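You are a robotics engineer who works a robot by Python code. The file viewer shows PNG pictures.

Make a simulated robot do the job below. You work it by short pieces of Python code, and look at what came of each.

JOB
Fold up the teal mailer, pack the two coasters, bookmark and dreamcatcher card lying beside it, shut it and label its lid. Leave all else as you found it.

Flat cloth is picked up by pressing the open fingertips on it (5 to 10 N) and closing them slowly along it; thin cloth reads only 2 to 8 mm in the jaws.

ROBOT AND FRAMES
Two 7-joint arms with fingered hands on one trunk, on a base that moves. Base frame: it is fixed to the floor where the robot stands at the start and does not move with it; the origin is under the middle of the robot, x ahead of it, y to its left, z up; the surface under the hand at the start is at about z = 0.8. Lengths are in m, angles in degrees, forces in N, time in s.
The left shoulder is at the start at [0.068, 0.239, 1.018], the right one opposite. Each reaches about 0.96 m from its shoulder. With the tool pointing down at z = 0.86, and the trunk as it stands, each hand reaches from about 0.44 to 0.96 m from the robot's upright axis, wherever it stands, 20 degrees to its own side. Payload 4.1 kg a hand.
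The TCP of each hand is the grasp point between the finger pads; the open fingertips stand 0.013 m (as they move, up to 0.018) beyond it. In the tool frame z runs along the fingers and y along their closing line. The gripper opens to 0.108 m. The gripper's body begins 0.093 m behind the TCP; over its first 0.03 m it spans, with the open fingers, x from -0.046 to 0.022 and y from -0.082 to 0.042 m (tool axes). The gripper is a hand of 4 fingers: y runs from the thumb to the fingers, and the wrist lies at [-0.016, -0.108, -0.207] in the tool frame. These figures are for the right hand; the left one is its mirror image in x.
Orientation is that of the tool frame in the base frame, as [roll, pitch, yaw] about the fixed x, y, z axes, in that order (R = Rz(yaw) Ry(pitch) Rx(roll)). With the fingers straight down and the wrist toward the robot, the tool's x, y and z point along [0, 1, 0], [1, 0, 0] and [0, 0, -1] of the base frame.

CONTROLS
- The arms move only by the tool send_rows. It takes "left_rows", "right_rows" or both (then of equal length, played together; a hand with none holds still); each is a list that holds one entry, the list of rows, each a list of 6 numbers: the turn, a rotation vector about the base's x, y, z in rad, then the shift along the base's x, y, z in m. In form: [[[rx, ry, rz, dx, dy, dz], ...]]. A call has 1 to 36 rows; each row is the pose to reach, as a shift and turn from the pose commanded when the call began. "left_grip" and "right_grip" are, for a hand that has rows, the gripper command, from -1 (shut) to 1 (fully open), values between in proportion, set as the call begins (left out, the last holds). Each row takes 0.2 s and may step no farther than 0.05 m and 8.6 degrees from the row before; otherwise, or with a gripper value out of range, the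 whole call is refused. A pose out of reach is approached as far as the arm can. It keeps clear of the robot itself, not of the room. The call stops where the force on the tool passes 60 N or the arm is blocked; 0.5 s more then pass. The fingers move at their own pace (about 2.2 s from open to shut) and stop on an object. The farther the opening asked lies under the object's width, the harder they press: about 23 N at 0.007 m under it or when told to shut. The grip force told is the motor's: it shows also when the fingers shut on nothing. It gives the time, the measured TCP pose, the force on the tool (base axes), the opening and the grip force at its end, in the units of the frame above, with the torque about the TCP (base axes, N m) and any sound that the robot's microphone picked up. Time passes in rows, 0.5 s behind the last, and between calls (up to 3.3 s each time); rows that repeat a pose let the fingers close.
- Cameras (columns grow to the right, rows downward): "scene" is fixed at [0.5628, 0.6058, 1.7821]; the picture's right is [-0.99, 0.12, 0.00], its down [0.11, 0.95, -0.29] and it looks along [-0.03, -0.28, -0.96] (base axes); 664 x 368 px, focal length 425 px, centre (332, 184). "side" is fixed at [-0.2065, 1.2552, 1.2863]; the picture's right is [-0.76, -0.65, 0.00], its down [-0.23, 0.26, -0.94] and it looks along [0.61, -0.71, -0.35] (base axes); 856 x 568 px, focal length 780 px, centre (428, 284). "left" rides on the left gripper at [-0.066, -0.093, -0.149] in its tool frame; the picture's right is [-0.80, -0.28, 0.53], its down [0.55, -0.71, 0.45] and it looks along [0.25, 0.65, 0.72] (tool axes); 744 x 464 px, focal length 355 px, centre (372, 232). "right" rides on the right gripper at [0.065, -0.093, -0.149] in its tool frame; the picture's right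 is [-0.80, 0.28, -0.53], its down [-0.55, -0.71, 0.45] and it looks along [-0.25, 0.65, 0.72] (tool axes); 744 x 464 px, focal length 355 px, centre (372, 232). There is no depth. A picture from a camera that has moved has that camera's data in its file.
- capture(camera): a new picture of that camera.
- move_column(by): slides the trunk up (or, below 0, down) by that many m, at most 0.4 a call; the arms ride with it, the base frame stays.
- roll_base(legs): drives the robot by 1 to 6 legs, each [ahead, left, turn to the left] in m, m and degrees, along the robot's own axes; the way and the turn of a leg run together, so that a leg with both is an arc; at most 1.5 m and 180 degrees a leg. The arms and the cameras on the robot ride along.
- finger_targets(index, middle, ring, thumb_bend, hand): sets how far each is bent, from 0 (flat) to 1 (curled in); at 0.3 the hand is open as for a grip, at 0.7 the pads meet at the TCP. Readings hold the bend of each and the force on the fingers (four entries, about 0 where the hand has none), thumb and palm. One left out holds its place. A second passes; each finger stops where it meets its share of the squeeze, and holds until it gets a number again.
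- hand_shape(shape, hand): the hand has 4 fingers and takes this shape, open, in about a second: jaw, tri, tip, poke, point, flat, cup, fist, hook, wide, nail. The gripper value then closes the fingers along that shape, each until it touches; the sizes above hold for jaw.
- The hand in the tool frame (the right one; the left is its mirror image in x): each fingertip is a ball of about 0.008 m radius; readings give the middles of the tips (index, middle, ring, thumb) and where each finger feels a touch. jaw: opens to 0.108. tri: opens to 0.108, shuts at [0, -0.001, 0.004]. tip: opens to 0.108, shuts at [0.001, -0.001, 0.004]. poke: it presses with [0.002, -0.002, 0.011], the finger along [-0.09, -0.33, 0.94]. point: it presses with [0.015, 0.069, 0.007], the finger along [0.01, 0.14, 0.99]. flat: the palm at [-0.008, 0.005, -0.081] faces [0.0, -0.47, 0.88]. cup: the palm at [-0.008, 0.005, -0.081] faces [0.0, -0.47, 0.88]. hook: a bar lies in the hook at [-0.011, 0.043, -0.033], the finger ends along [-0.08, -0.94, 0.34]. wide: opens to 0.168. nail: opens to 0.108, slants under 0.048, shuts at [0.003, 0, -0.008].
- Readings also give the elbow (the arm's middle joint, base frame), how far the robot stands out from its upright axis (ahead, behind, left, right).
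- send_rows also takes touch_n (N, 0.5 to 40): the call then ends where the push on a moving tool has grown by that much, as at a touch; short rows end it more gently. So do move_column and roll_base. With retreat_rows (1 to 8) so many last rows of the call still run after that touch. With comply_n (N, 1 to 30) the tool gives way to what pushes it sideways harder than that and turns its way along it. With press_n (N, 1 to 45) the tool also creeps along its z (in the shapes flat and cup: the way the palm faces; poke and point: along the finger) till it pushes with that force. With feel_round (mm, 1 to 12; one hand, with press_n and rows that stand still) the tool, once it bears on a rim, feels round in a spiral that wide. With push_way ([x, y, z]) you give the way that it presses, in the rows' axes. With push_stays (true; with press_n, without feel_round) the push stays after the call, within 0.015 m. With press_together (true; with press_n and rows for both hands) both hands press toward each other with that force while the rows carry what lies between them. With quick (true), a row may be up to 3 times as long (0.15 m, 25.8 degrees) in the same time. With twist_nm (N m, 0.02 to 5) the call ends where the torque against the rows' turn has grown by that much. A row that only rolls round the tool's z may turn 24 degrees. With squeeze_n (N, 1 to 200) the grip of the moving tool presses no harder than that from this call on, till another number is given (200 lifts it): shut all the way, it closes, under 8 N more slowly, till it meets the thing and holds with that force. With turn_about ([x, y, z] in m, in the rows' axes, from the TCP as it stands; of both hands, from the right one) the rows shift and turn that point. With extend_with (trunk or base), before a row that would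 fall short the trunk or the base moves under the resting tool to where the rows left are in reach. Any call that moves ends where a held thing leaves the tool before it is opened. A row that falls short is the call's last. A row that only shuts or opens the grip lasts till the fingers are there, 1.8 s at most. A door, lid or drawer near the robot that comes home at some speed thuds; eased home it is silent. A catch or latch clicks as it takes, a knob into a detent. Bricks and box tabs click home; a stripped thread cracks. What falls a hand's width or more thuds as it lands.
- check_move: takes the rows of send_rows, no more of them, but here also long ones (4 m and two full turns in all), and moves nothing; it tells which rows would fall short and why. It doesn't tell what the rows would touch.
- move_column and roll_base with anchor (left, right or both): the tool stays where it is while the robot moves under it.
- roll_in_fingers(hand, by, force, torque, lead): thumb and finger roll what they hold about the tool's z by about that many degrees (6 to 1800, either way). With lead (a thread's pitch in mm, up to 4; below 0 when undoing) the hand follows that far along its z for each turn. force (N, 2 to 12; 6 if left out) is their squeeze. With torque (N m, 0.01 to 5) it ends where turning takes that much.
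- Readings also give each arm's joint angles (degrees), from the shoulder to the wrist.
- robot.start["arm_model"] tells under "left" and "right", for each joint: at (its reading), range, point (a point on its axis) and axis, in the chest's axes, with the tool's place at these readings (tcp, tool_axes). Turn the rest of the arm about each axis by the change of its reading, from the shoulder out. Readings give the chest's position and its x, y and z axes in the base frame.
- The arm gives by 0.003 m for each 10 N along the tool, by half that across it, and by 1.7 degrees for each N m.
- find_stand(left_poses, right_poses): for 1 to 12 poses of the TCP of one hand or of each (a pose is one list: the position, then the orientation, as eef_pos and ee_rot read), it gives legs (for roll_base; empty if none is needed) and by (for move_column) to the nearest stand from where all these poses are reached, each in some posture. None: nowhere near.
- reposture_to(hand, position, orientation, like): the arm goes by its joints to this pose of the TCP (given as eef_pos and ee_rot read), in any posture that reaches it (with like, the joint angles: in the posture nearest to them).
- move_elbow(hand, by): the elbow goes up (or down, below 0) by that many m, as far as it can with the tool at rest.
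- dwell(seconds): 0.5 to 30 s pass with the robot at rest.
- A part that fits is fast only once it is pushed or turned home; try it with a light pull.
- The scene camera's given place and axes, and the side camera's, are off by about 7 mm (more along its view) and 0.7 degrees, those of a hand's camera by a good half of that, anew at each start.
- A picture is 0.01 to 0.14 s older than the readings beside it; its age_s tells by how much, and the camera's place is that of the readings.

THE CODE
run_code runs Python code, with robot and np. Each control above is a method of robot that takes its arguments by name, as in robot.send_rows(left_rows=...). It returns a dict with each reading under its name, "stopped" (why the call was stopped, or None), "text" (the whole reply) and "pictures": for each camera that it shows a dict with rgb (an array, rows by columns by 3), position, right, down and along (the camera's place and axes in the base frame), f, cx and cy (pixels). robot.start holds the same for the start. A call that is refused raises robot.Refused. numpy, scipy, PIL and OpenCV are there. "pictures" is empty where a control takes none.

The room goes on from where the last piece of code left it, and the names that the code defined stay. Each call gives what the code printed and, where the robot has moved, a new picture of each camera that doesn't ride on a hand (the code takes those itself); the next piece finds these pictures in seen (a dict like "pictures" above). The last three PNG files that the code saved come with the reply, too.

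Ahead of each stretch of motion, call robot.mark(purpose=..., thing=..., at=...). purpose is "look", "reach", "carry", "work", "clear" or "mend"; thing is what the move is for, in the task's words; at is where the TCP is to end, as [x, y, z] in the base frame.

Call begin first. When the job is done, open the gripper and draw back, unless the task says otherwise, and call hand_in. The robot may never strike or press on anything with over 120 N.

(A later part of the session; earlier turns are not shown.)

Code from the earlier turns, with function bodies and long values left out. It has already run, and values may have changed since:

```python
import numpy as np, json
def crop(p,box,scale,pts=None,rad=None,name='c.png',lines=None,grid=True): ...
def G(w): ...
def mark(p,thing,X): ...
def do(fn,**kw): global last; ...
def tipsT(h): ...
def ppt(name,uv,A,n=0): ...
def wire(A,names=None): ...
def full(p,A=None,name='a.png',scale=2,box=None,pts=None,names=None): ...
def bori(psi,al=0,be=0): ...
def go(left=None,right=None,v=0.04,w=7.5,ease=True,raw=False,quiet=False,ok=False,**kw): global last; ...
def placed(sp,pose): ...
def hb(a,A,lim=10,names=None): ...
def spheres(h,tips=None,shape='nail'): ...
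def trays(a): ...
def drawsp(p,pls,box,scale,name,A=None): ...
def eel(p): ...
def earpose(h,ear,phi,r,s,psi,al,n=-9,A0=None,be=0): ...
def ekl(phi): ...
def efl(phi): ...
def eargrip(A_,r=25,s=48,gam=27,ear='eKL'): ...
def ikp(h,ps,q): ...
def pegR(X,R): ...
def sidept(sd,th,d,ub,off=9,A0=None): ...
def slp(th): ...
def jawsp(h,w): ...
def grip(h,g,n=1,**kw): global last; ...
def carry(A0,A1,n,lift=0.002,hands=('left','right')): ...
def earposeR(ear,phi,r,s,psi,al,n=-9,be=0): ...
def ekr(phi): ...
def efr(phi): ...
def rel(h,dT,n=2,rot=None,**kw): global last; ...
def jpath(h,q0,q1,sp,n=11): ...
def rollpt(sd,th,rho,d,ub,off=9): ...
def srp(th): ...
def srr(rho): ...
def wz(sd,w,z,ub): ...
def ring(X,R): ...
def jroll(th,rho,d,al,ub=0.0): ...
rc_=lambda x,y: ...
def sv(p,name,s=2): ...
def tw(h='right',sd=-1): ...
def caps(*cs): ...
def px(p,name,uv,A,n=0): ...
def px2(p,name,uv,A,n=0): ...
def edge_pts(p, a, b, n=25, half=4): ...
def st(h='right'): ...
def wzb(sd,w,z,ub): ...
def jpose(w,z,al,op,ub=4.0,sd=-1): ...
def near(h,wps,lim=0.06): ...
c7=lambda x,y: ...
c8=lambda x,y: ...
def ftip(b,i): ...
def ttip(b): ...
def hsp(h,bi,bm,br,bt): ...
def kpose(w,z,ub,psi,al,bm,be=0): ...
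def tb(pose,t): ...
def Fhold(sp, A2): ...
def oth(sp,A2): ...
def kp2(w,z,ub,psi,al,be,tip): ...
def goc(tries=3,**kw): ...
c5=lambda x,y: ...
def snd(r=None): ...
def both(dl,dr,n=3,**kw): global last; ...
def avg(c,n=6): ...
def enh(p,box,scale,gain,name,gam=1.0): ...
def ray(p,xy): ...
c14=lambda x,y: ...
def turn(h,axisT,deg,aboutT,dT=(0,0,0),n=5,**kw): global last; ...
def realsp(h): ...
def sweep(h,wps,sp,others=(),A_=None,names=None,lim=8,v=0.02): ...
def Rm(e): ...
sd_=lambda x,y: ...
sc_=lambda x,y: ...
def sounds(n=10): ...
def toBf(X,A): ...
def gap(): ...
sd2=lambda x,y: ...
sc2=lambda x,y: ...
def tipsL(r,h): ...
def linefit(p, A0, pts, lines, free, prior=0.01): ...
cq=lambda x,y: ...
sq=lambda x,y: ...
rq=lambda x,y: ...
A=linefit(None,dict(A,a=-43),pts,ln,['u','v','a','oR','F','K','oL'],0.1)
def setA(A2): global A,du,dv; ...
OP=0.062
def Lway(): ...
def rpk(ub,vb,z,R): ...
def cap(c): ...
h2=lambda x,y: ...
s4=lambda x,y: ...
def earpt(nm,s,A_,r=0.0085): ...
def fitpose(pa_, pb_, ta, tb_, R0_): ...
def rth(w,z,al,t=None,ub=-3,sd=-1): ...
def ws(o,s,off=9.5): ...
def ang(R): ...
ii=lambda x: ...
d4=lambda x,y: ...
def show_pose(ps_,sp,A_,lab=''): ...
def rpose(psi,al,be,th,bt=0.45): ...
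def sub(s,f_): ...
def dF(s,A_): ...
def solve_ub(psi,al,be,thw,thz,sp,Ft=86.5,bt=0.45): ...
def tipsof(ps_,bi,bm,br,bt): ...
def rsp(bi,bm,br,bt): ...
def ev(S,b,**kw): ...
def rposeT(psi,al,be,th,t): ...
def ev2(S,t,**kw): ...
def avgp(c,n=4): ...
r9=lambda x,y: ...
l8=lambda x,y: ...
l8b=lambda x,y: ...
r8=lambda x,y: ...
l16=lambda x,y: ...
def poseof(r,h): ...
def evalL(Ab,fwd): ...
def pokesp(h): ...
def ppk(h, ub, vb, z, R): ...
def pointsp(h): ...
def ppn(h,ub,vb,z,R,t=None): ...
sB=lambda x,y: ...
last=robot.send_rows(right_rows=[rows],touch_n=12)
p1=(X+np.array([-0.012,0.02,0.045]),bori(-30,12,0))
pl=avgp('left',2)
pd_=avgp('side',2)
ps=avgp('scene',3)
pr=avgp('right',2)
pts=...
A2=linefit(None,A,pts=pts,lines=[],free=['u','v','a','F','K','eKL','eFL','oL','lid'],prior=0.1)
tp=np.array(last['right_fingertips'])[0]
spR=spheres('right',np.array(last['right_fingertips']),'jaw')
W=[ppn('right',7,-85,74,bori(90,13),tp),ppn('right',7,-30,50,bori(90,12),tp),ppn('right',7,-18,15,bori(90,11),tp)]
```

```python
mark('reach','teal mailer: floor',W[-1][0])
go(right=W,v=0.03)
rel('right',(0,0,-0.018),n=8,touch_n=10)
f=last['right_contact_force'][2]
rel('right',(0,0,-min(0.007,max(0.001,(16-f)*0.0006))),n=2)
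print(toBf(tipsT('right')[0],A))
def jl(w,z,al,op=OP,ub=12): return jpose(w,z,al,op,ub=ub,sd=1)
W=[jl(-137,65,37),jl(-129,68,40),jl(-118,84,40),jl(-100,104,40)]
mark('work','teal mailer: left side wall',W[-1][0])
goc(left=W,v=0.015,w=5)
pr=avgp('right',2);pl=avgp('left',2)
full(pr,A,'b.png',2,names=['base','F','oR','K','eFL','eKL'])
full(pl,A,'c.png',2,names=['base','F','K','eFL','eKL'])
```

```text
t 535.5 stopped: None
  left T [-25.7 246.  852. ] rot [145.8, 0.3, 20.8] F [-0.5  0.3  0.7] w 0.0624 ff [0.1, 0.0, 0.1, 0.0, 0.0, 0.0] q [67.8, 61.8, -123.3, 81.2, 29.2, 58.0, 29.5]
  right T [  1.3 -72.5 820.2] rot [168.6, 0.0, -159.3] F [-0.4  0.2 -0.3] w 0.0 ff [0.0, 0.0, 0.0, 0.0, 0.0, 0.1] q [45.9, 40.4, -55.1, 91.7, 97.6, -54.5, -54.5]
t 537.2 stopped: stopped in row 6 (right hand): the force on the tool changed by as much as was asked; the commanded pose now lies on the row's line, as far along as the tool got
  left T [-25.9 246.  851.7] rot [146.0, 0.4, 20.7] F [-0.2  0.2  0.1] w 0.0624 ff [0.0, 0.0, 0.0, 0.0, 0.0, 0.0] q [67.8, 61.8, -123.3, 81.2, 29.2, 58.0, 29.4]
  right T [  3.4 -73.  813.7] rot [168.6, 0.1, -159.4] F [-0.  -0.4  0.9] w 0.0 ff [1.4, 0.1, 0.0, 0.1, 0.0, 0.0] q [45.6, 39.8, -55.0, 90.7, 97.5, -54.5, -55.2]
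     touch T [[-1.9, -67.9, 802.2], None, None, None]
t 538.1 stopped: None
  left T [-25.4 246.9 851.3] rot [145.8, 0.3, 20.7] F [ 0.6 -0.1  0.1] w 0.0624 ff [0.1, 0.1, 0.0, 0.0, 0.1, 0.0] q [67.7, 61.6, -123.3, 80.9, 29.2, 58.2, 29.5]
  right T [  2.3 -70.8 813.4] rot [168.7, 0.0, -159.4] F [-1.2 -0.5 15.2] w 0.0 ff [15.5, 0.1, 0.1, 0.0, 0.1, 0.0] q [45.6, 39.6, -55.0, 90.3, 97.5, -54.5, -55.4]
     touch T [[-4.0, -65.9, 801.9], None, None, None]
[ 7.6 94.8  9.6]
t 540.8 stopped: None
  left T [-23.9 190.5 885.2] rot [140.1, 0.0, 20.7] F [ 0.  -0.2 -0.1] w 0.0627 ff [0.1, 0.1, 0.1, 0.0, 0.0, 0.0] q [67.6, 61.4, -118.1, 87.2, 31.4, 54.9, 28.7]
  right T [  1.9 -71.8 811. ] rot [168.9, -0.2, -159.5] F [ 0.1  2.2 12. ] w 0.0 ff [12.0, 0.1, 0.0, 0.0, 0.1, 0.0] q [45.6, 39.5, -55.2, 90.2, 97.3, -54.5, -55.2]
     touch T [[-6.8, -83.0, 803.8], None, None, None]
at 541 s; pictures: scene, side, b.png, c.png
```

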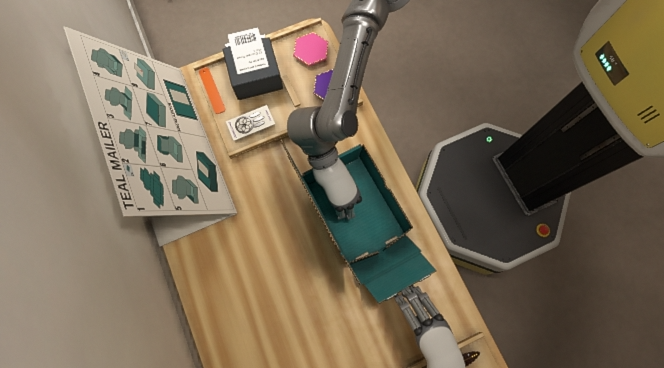

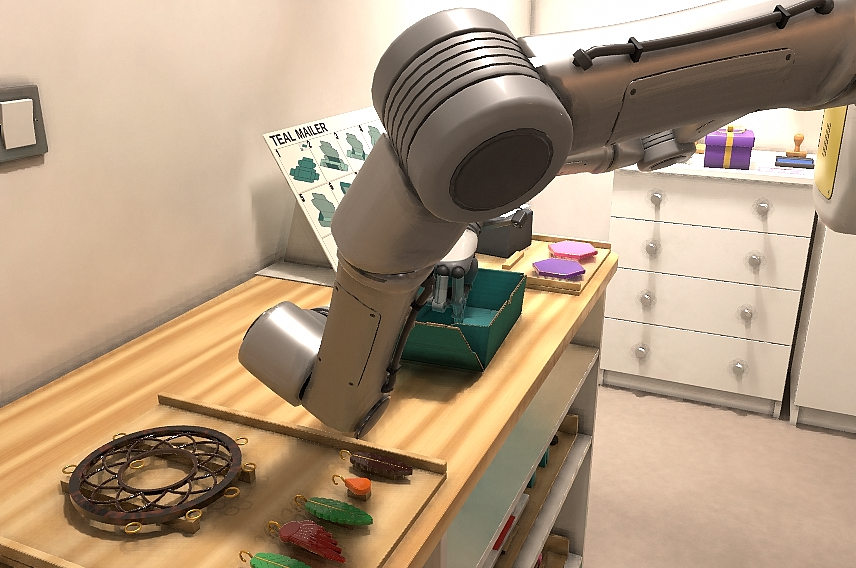

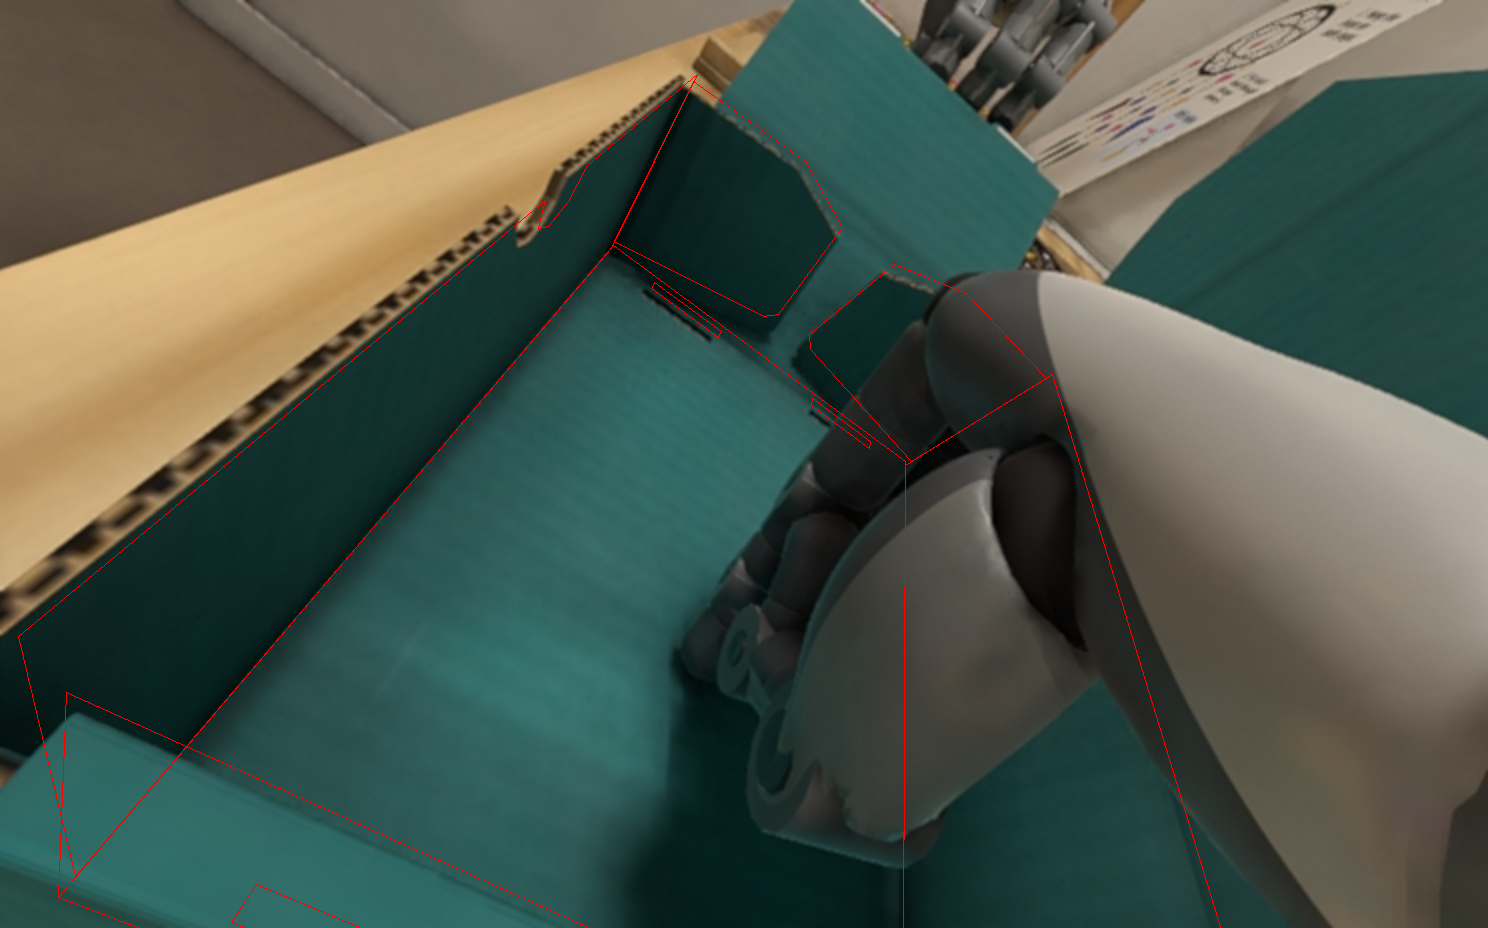

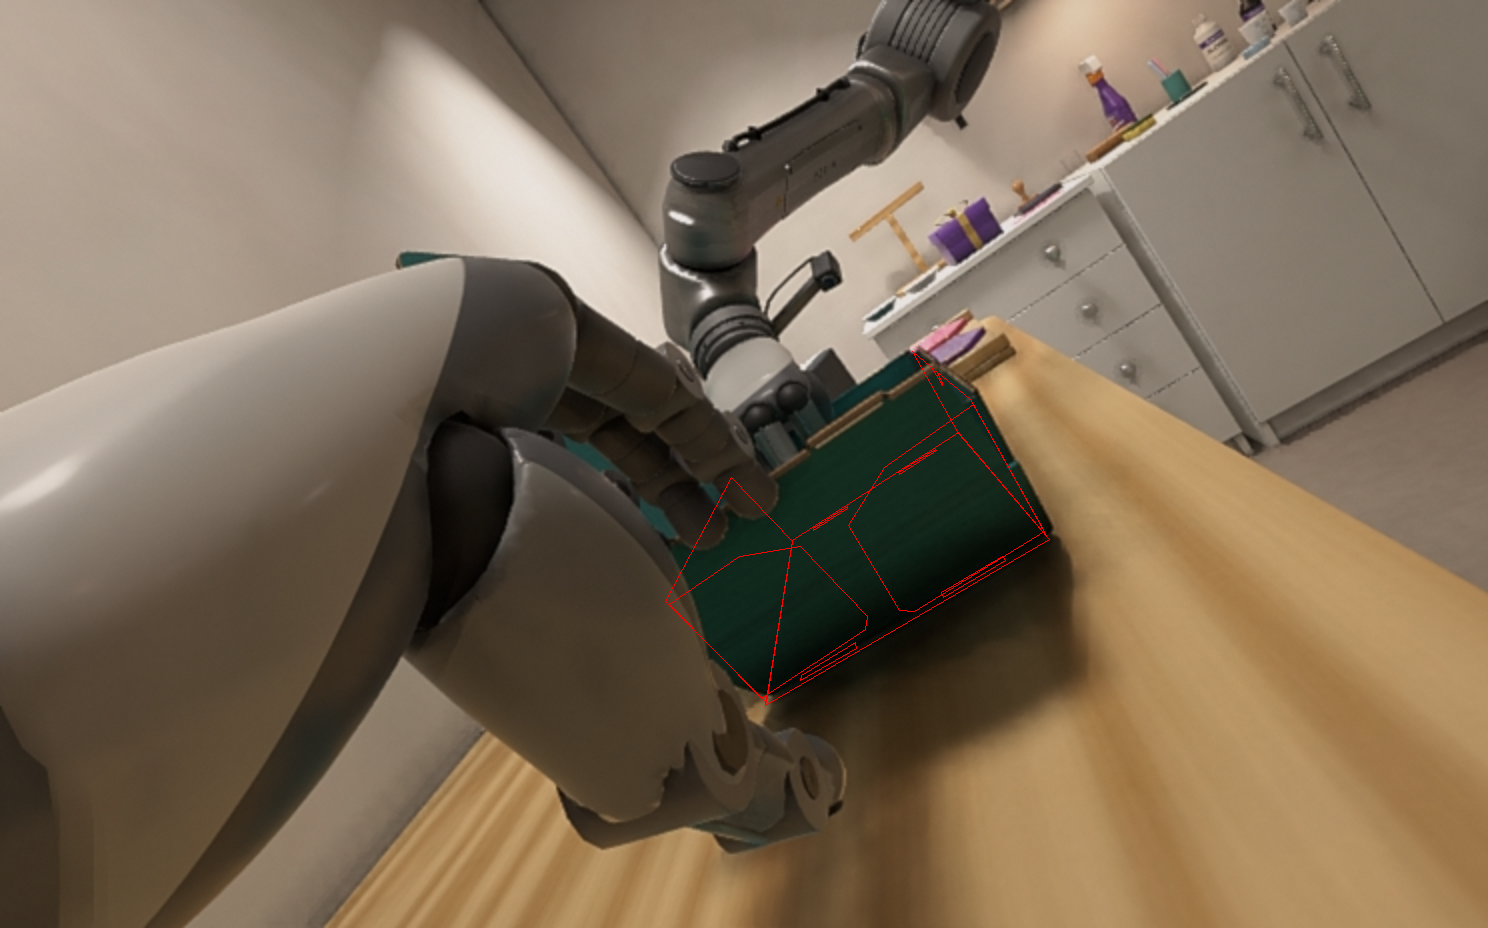

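```python
print(last['right_fingertips'],last['right_bend'])
ps=avgp('scene',2)
pts=[('F',(-142.5,110.5),0,h2(686,80),pr),('eKL',(124,180),0,h2(887,272),pr),('eFL',(-124,180),0,h2(838,236),pr),('iL',(67.5,256.5),0,h2(1060,193),pr),('base',(-23,104),1.3,h2(710,340),pr),('base',(-54,104),1.3,h2(642,293),pr),('tR',(-70.5,-190),-1,h2(76,713),pr),
('base',(-74,113),-1,h2(1053,533),pl),('iL',(-67.5,256.5),0,h2(932,368),pl),('oL',(-74,183),0,h2(1018,463),pl)]
A2=linefit(None,dict(A,oL=42),pts=pts,lines=[],free=['u','v','a','F','K','eKL','eFL','oL','tL','iL'],prior=0.1)
setA(A2);print(toBf(tipsT('right')[0],A2),[toBf(x,A)*[1,-1,1]+[0,226,0] for x in tipsT('left')],toBf(ppt('iL',(0,256.5),A),A)*[1,-1,1]+[0,226,0])
crop(ps,(270,130,470,340),4,None,0.008,'a.png',wire(A))
```

```text
[[0.0048, -0.0113, -0.0019], [-0.0093, -0.0037, -0.0508], [-0.0269, -0.0082, -0.0585], [0.0062, -0.004, -0.0441]] [0.75, 0.93, 0.95, 1.0]
{'u': np.float64(-10.7), 'v': np.float64(-61.5), 'a': np.float64(4.0), 'F': np.float64(85.8), 'K': np.float64(83.0), 'eKL': np.float64(82.8), 'eFL': np.float64(78.9), 'oL': np.float64(45.6), 'tL': np.float64(0.8), 'iL': np.float64(0.8)} res [ 0.6 -2.  -0.  -0.  -0.9  0.1 -0.1 -2.5  0.6  1.1 -0.1 -0.6 -0.1 -0.
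 -1.7 -0.5  0.4 -0.1 -2.3  1.1]
[ 6.9 90.4  9.7] [array([  -4.2, -107.1,  104.6]), array([  13.4, -107.4,  105.9]), array([  32.3, -109.8,  108.4]), array([   8.2, -167.9,   57. ])] [  0.  -99.1 103.8]
at 541 s; pictures: a.png
```

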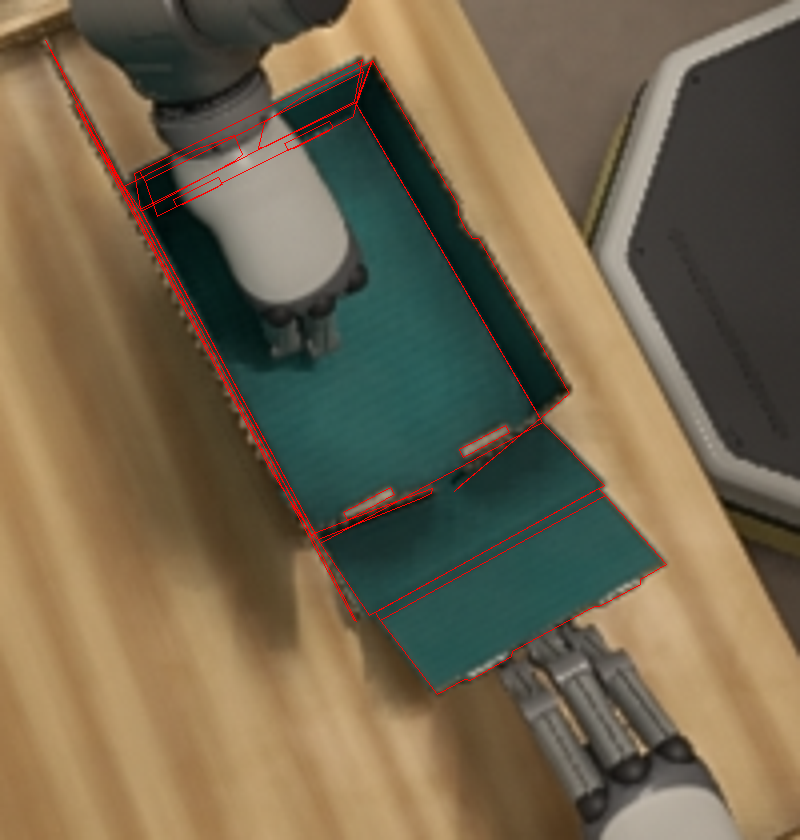

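```python
W=[jl(-104,94,40),jl(-86,109,40),jl(-55,122,40),jl(-9,126,40),jl(22,124,38)]
goc(left=W,v=0.016,w=5)
print(last['right_fingertips'][0],[toBf(x,A)*[1,-1,1]+[0,226,0] for x in tipsT('left')])
pr=avgp('right',2);pl=avgp('left',2);ps=avgp('scene',2)
full(pr,dict(A,oL=85),'b.png',2,names=['base','F','oL','K'])
full(pl,dict(A,oL=85),'c.png',2,names=['base','F','K','oL'])
crop(ps,(270,130,470,340),4,None,0.008,'a.png',wire(A,['base','F','K']))
```

```text
t 543.6 stopped: None
  left T [-16.   62.3 905.1] rot [141.9, -0.2, 20.9] F [-0.4  2.5  0.3] w 0.0614 ff [2.2, 0.2, 0.0, 0.1, 0.1, 0.0] q [69.9, 53.9, -111.1, 96.1, 37.0, 36.1, 27.2]
     touch T [[-25.2, 23.3, 918.9], None, None, None]
  right T [  2.1 -75.8 813.7] rot [168.9, -0.1, -159.4] F [-2.4 -7.3 17.4] w 0.0 ff [17.4, 0.0, 0.0, 0.1, 0.0, 0.1] q [45.6, 39.6, -55.1, 90.0, 97.5, -54.7, -55.6]
     touch T [[-2.8, -71.1, 802.7], None, None, None]
[0.0031, -0.0008, 0.0022] [array([ -5.8,  20.5, 124.2]), array([ 12.5,  22.4, 123.5]), array([ 31.3,  19.3, 127.5]), array([  7.1, -40.3,  77.8])]
at 544 s; pictures: scene, side, b.png, c.png, a.png
```

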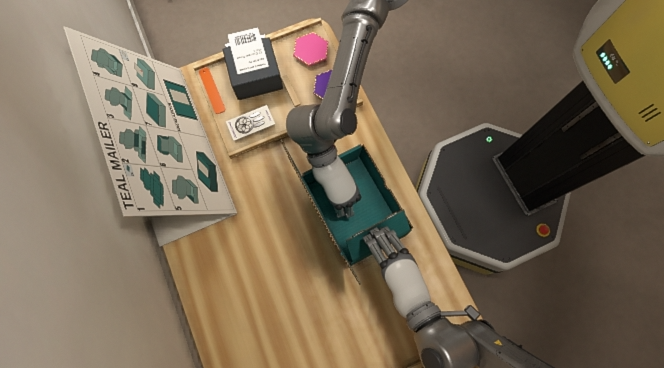

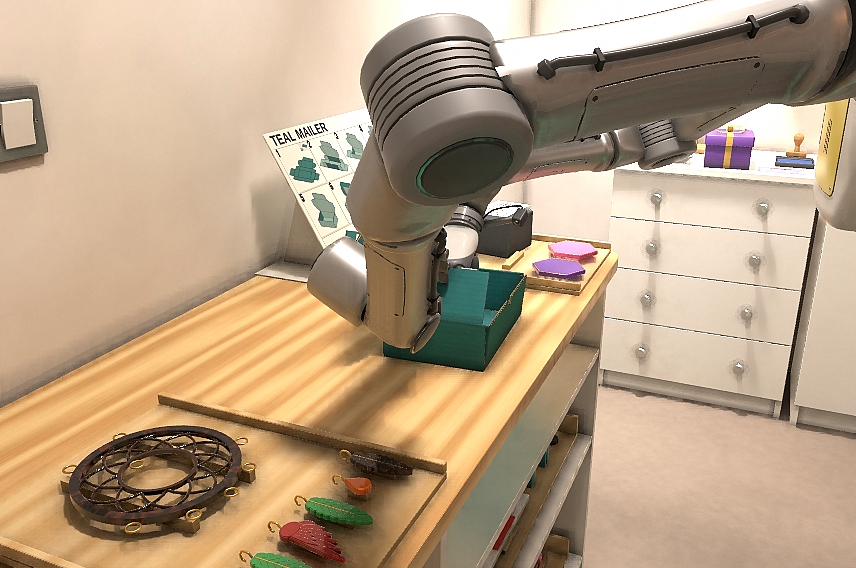

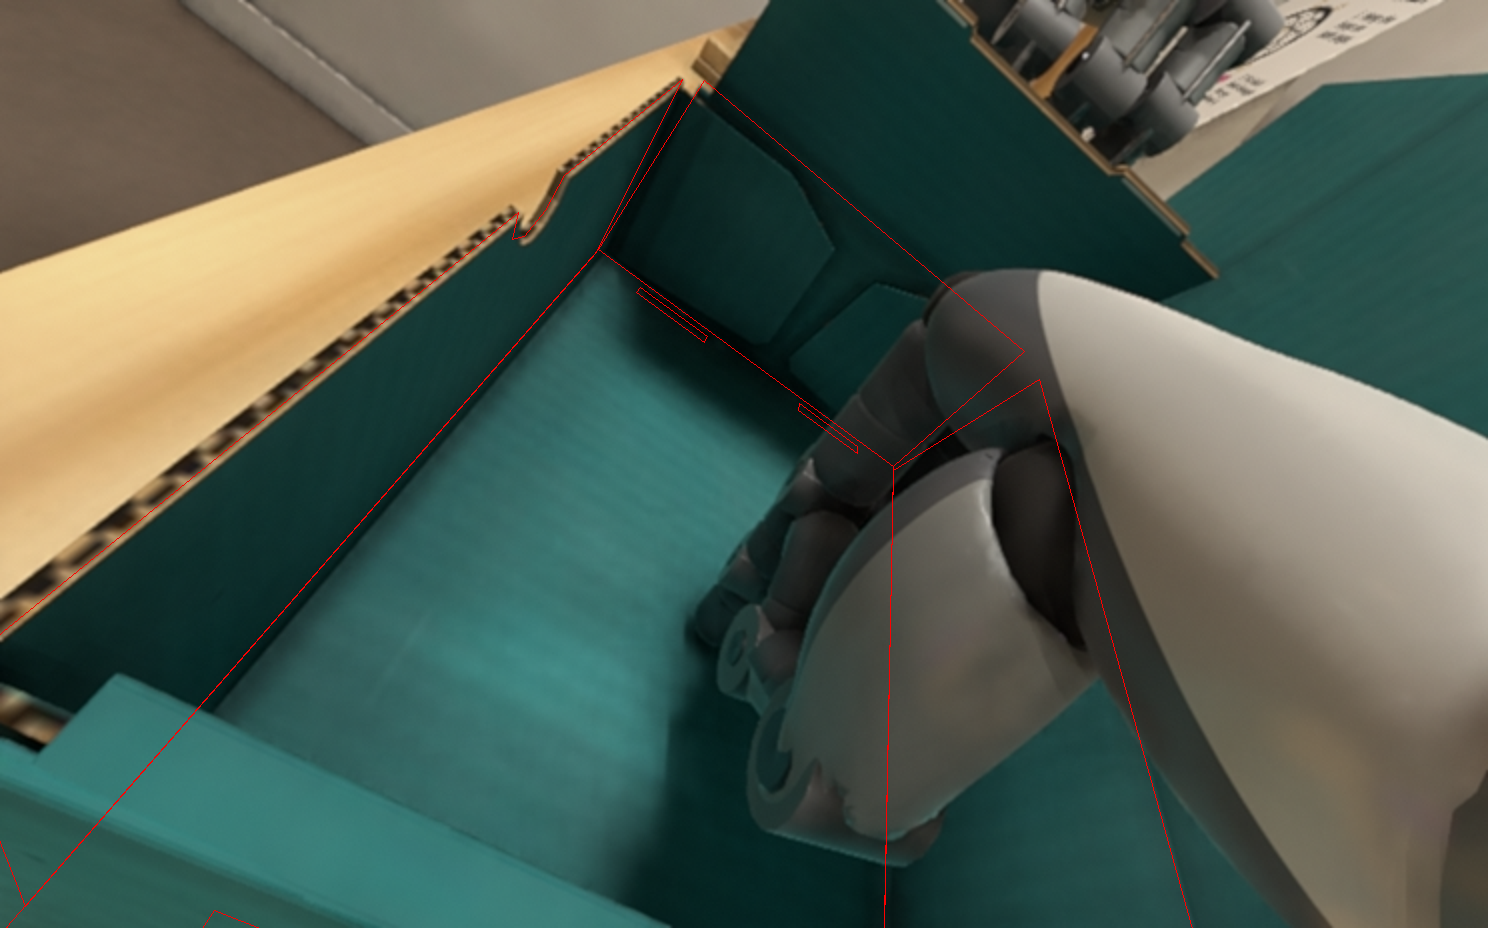

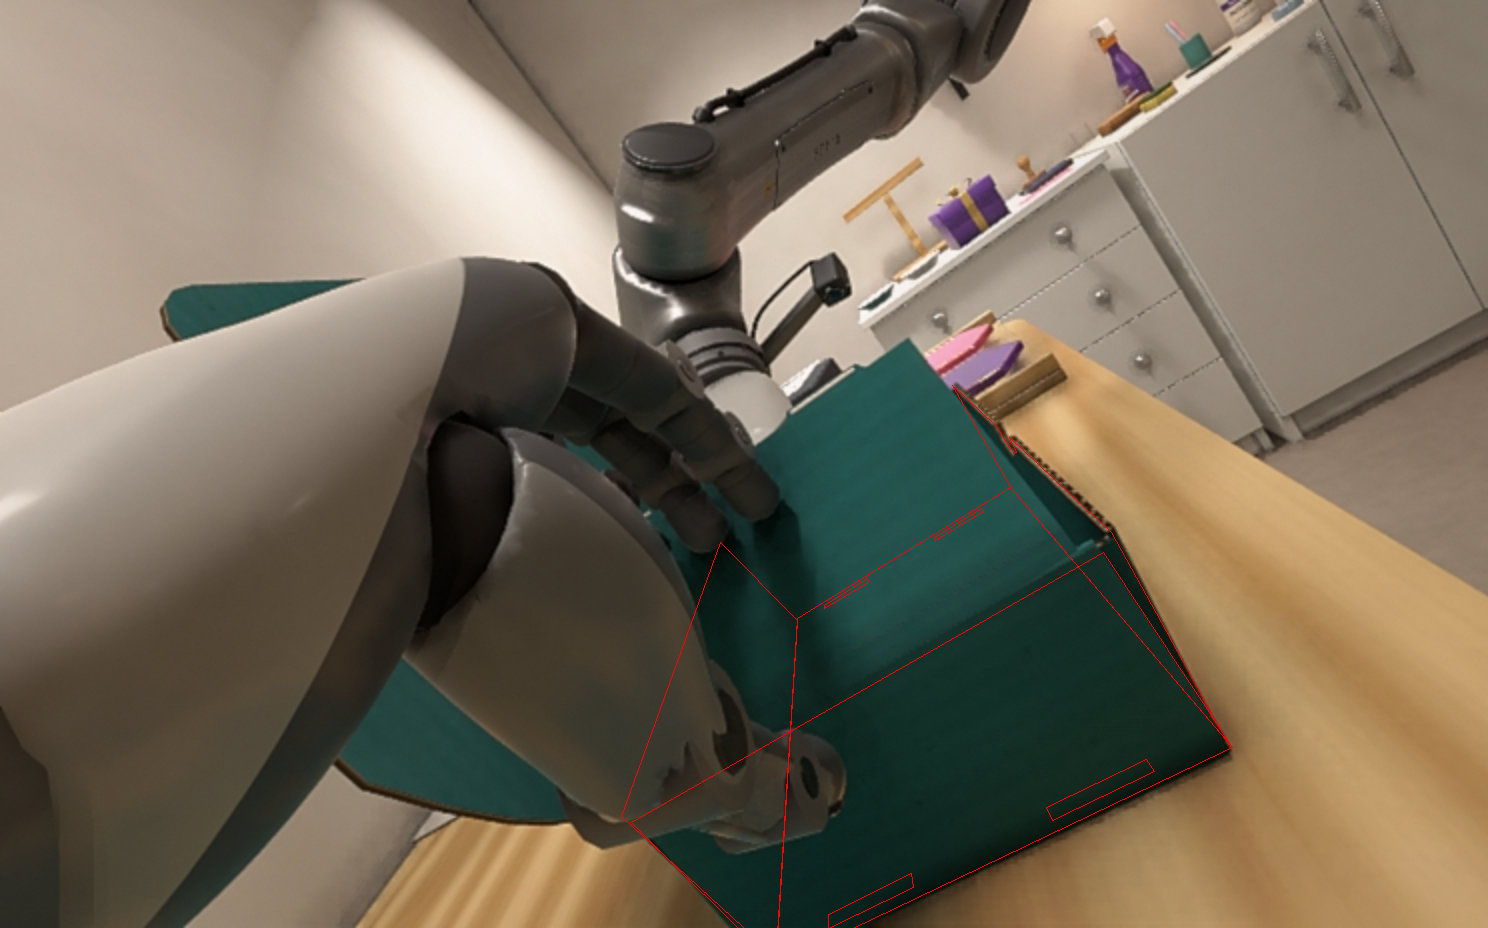

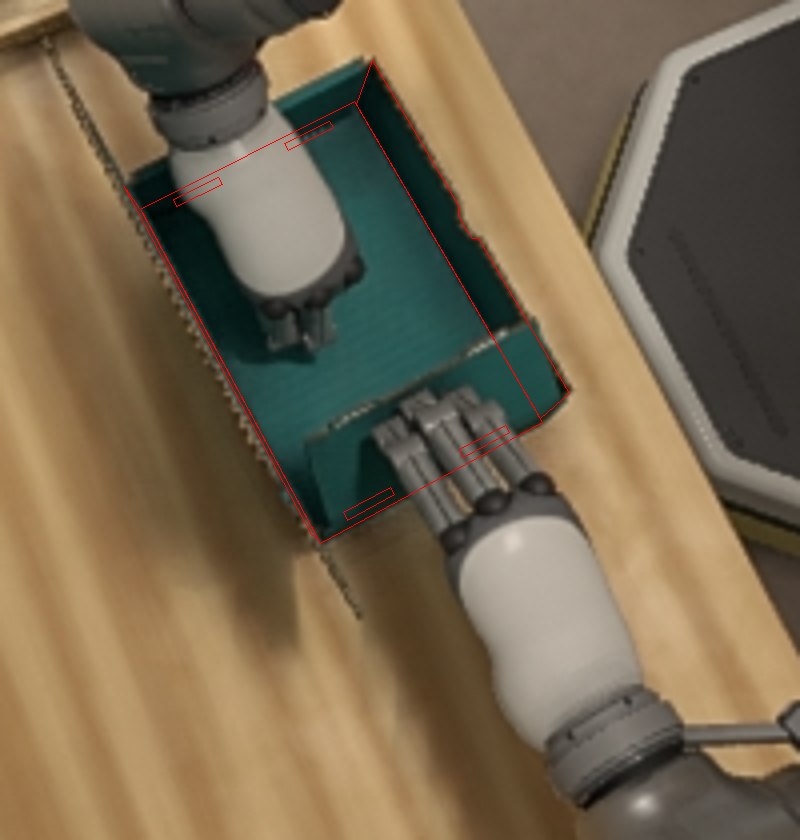

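```python
W=[jl(42,112,37),jl(53,95,35),jl(55,82,32)]
goc(left=W,v=0.014,w=5)
print([toBf(x,A)*[1,-1,1]+[0,226,0] for x in tipsT('left')])
W=[jl(57,66,21,0.056),jl(54,52,12,0.05)]
goc(left=W,v=0.01,w=5,left_grip=G(0.05))
print([toBf(x,A)*[1,-1,1]+[0,226,0] for x in tipsT('left')])
pr=avgp('right',2);pl=avgp('left',2)
full(pr,dict(A,oL=90,tL=65,iL=65),'b.png',2,names=['base','F','oL','K','iL'])
full(pl,dict(A,oL=90,tL=65,iL=65),'c.png',2,names=['base','F','K','oL','tL'])
```

```text
t 545.2 stopped: None
  left T [-14.2  30.3 865. ] rot [147.7, 0.2, 20.7] F [-0.4  0.1  2.4] w 0.0628 ff [0.1, 1.6, 0.0, 0.0, 0.2, 0.0] q [70.7, 47.9, -112.6, 93.5, 38.7, 29.9, 26.7]
     touch T [None, [-1.3, -8.5, 875.3], None, None]
  right T [  2.1 -74.2 813.1] rot [168.5, 0.1, -159.4] F [ 0.3 -3.1 15.2] w 0.0 ff [14.7, 0.0, 0.0, 0.0, 0.1, 0.1] q [45.5, 39.6, -54.9, 90.1, 97.6, -54.6, -55.7]
     touch T [[-3.5, -65.2, 803.3], None, None, None]
[array([-5.9, 56. , 81.9]), array([13. , 55.6, 81.8]), array([31. , 53.6, 84. ]), array([  6.6, -10.8,  40.8])]
t 546.9 stopped: None
  left T [-14.8  32.7 851. ] rot [168.5, -0.2, 21.0] F [ 0.7 -0.4  3.6] w 0.0467 ff [2.3, 0.4, 0.5, 0.0, 3.2, 0.1] q [83.7, 43.5, -123.3, 97.8, 37.1, 13.0, 36.9]
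     touch T [[-21.6, 3.8, 847.7], [-6.4, 0.1, 845.2], [15.1, 10.4, 850.4], [-13.8, 53.0, 842.5]]
  right T [  1.6 -72.  814.4] rot [168.4, 0.1, -159.4] F [ 0.8  1.2 14.9] w 0.0 ff [14.9, 0.0, 0.0, 0.0, 0.0, 0.0] q [45.5, 39.5, -54.9, 90.1, 97.6, -54.5, -55.7]
     touch T [[-4.2, -63.1, 803.7], None, None, None]
[array([-6. , 49.9, 51.9]), array([12.6, 51.6, 53.8]), array([29.4, 46. , 55.8]), array([ 4.5, -9. , 41.4])]
at 547 s; pictures: scene, side, b.png, c.png
```

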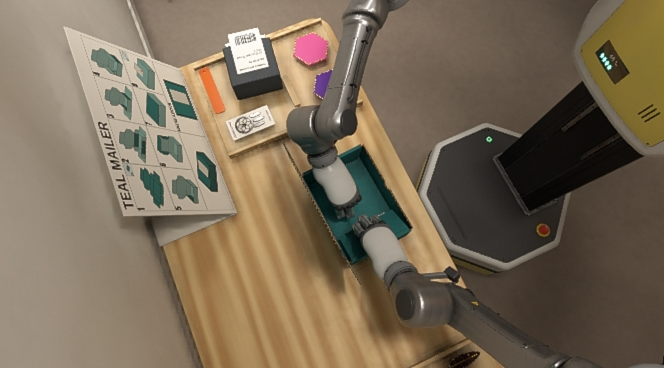

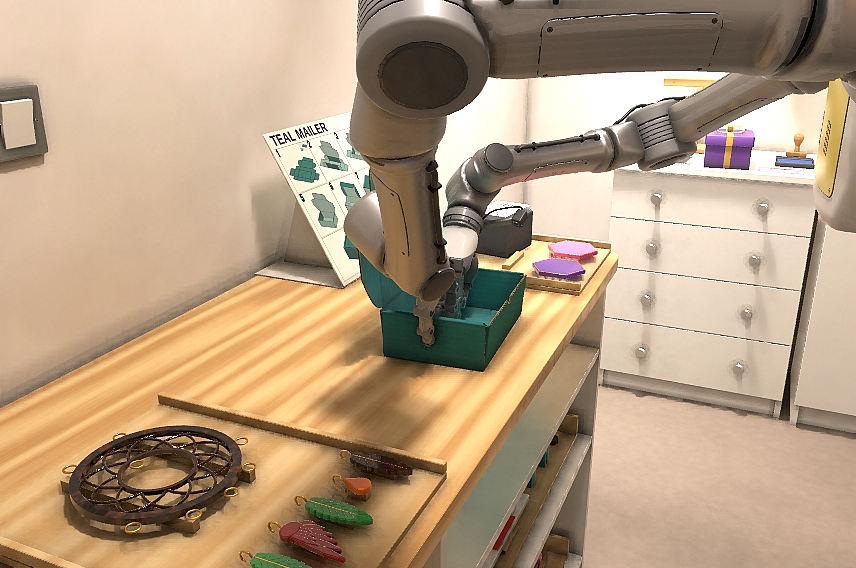

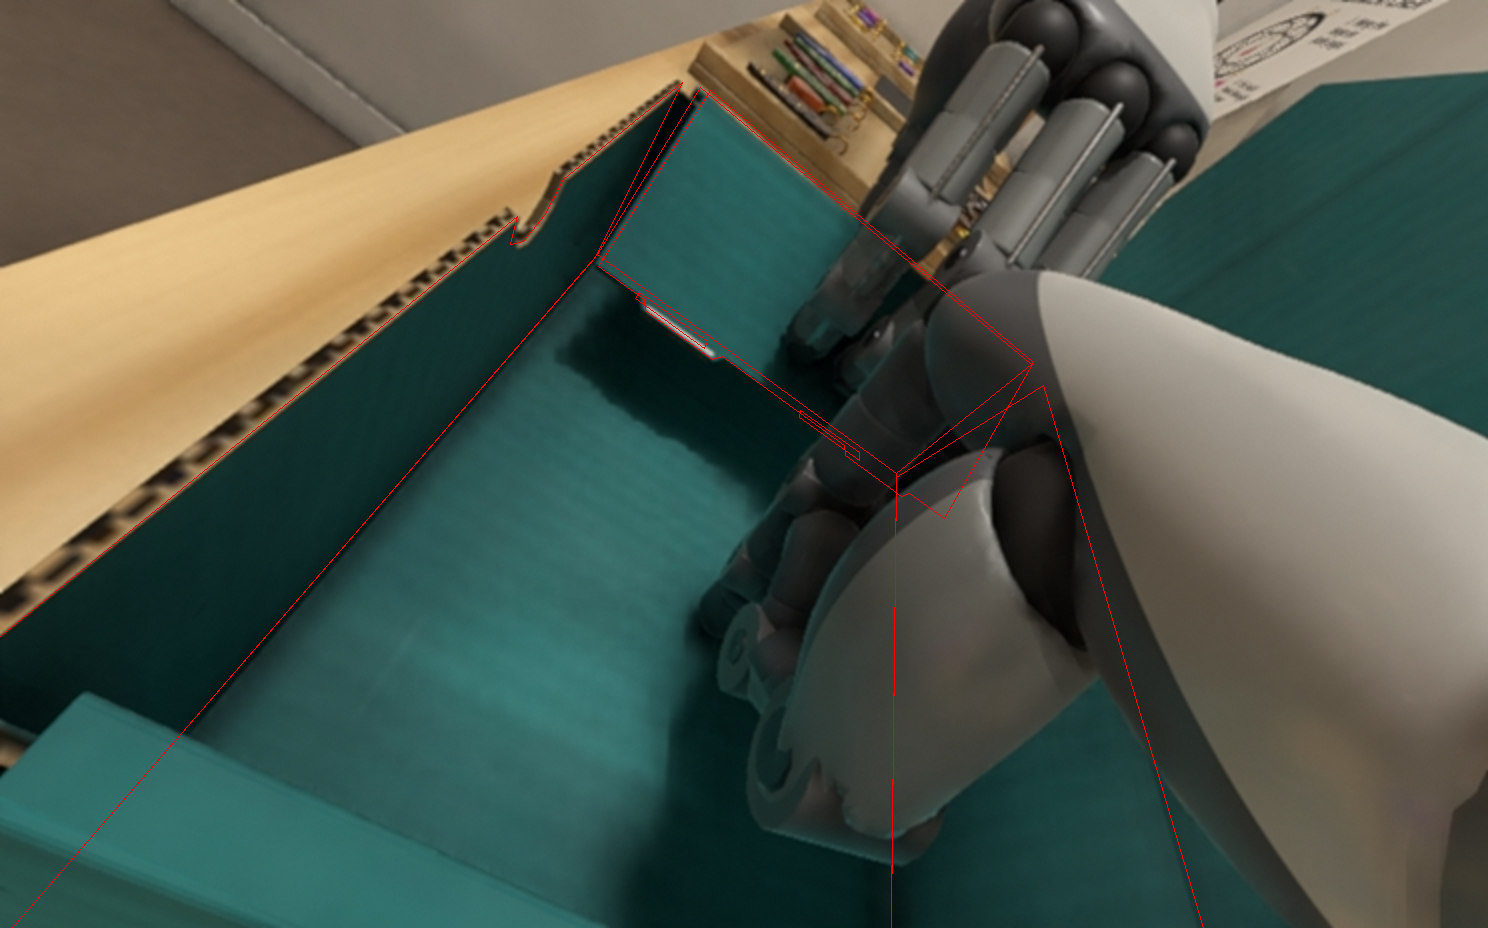

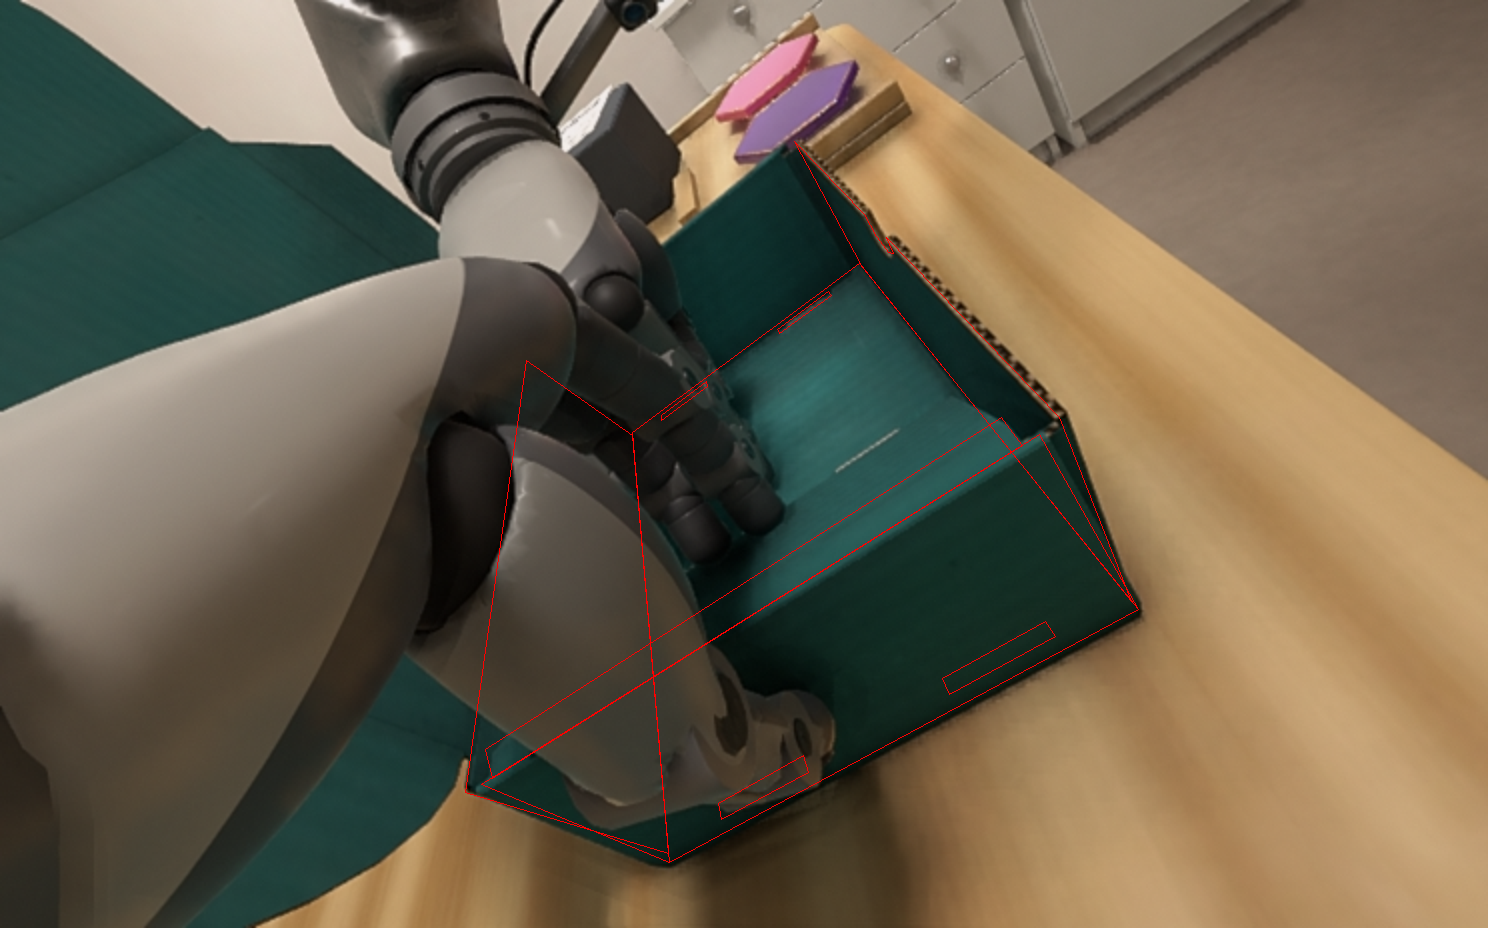

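```python
goc(left=[jl(46,40,3,0.04),jl(39,27,-5,0.032)],v=0.009,w=5,left_grip=G(0.032))
print([toBf(x,A)*[1,-1,1]+[0,226,0] for x in tipsT('left')])
goc(left=[jl(27,24,-5,0.02),jl(15,27,7,0.008)],v=0.005,w=4,left_grip=-1)
print([toBf(x,A)*[1,-1,1]+[0,226,0] for x in tipsT('left')],last['left_fingertips'])
pr=avgp('right',3);pl=avgp('left',2)
enh(pr,(270,20,490,250),5,2.5,'b.png',0.7)
full(pl,dict(A,oL=90,tL=85,iL=95),'c.png',2,names=['base','F','K','oL','tL'])
```

```text
t 548.6 stopped: None
  left T [-13.3  37.7 835.6] rot [-175.0, 0.0, 21.0] F [-1.5  5.   5.2] w 0.0346 ff [2.4, 0.0, 0.1, 0.0, 7.5, 0.0] q [96.4, 32.2, -138.0, 96.6, 40.1, 8.7, 47.1]
     touch T [[-20.0, 21.9, 827.8], None, None, [-13.5, 52.6, 834.8]]
  right T [  2.5 -70.6 814.8] rot [168.4, 0.1, -159.4] F [ 0.5  1.4 15.9] w 0.0 ff [15.9, 0.0, 0.1, 0.1, 0.1, 0.0] q [45.5, 39.4, -54.9, 90.1, 97.6, -54.4, -55.6]
     touch T [[-2.6, -63.9, 804.1], None, None, None]
[array([-3. , 34.8, 30.3]), array([14. , 38. , 29.5]), array([30.9, 36.2, 32.7]), array([ 6. , -7.2, 34. ])]
t 550.5 stopped: None
  left T [-16.3  48.1 831. ] rot [173.0, 0.2, 20.6] F [ 1.5 -0.7  5. ] w 0.0169 ff [10.0, 3.3, 0.9, 0.0, 13.3, 0.1] q [85.4, 41.4, -127.7, 96.2, 36.6, 12.7, 38.7]
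     touch T [[-25.6, 38.9, 828.9], [-6.5, 40.7, 830.2], [11.6, 41.1, 833.6], [-17.9, 49.2, 830.4]]
  right T [  2.3 -71.  812.7] rot [168.6, 0.1, -159.5] F [ 1.1  5.  12.4] w 0.0 ff [13.3, 0.0, 0.0, 0.0, 0.1, 0.1] q [45.6, 39.4, -55.1, 90.2, 97.3, -54.4, -55.3]
     touch T [[-3.8, -74.2, 803.3], None, None, None]
[array([-7.4, 16.2, 28.6]), array([12.5, 17.7, 30. ]), array([29.1, 18.4, 33.1]), array([ 0.5, -3.2, 29.1])] [[-0.0094, 0.0126, 0.003], [0.0105, 0.0142, 0.0017], [0.0271, 0.0152, -0.0014], [-0.0016, -0.0066, 0.0001]]
at 550 s; pictures: scene, side, b.png, c.png
```

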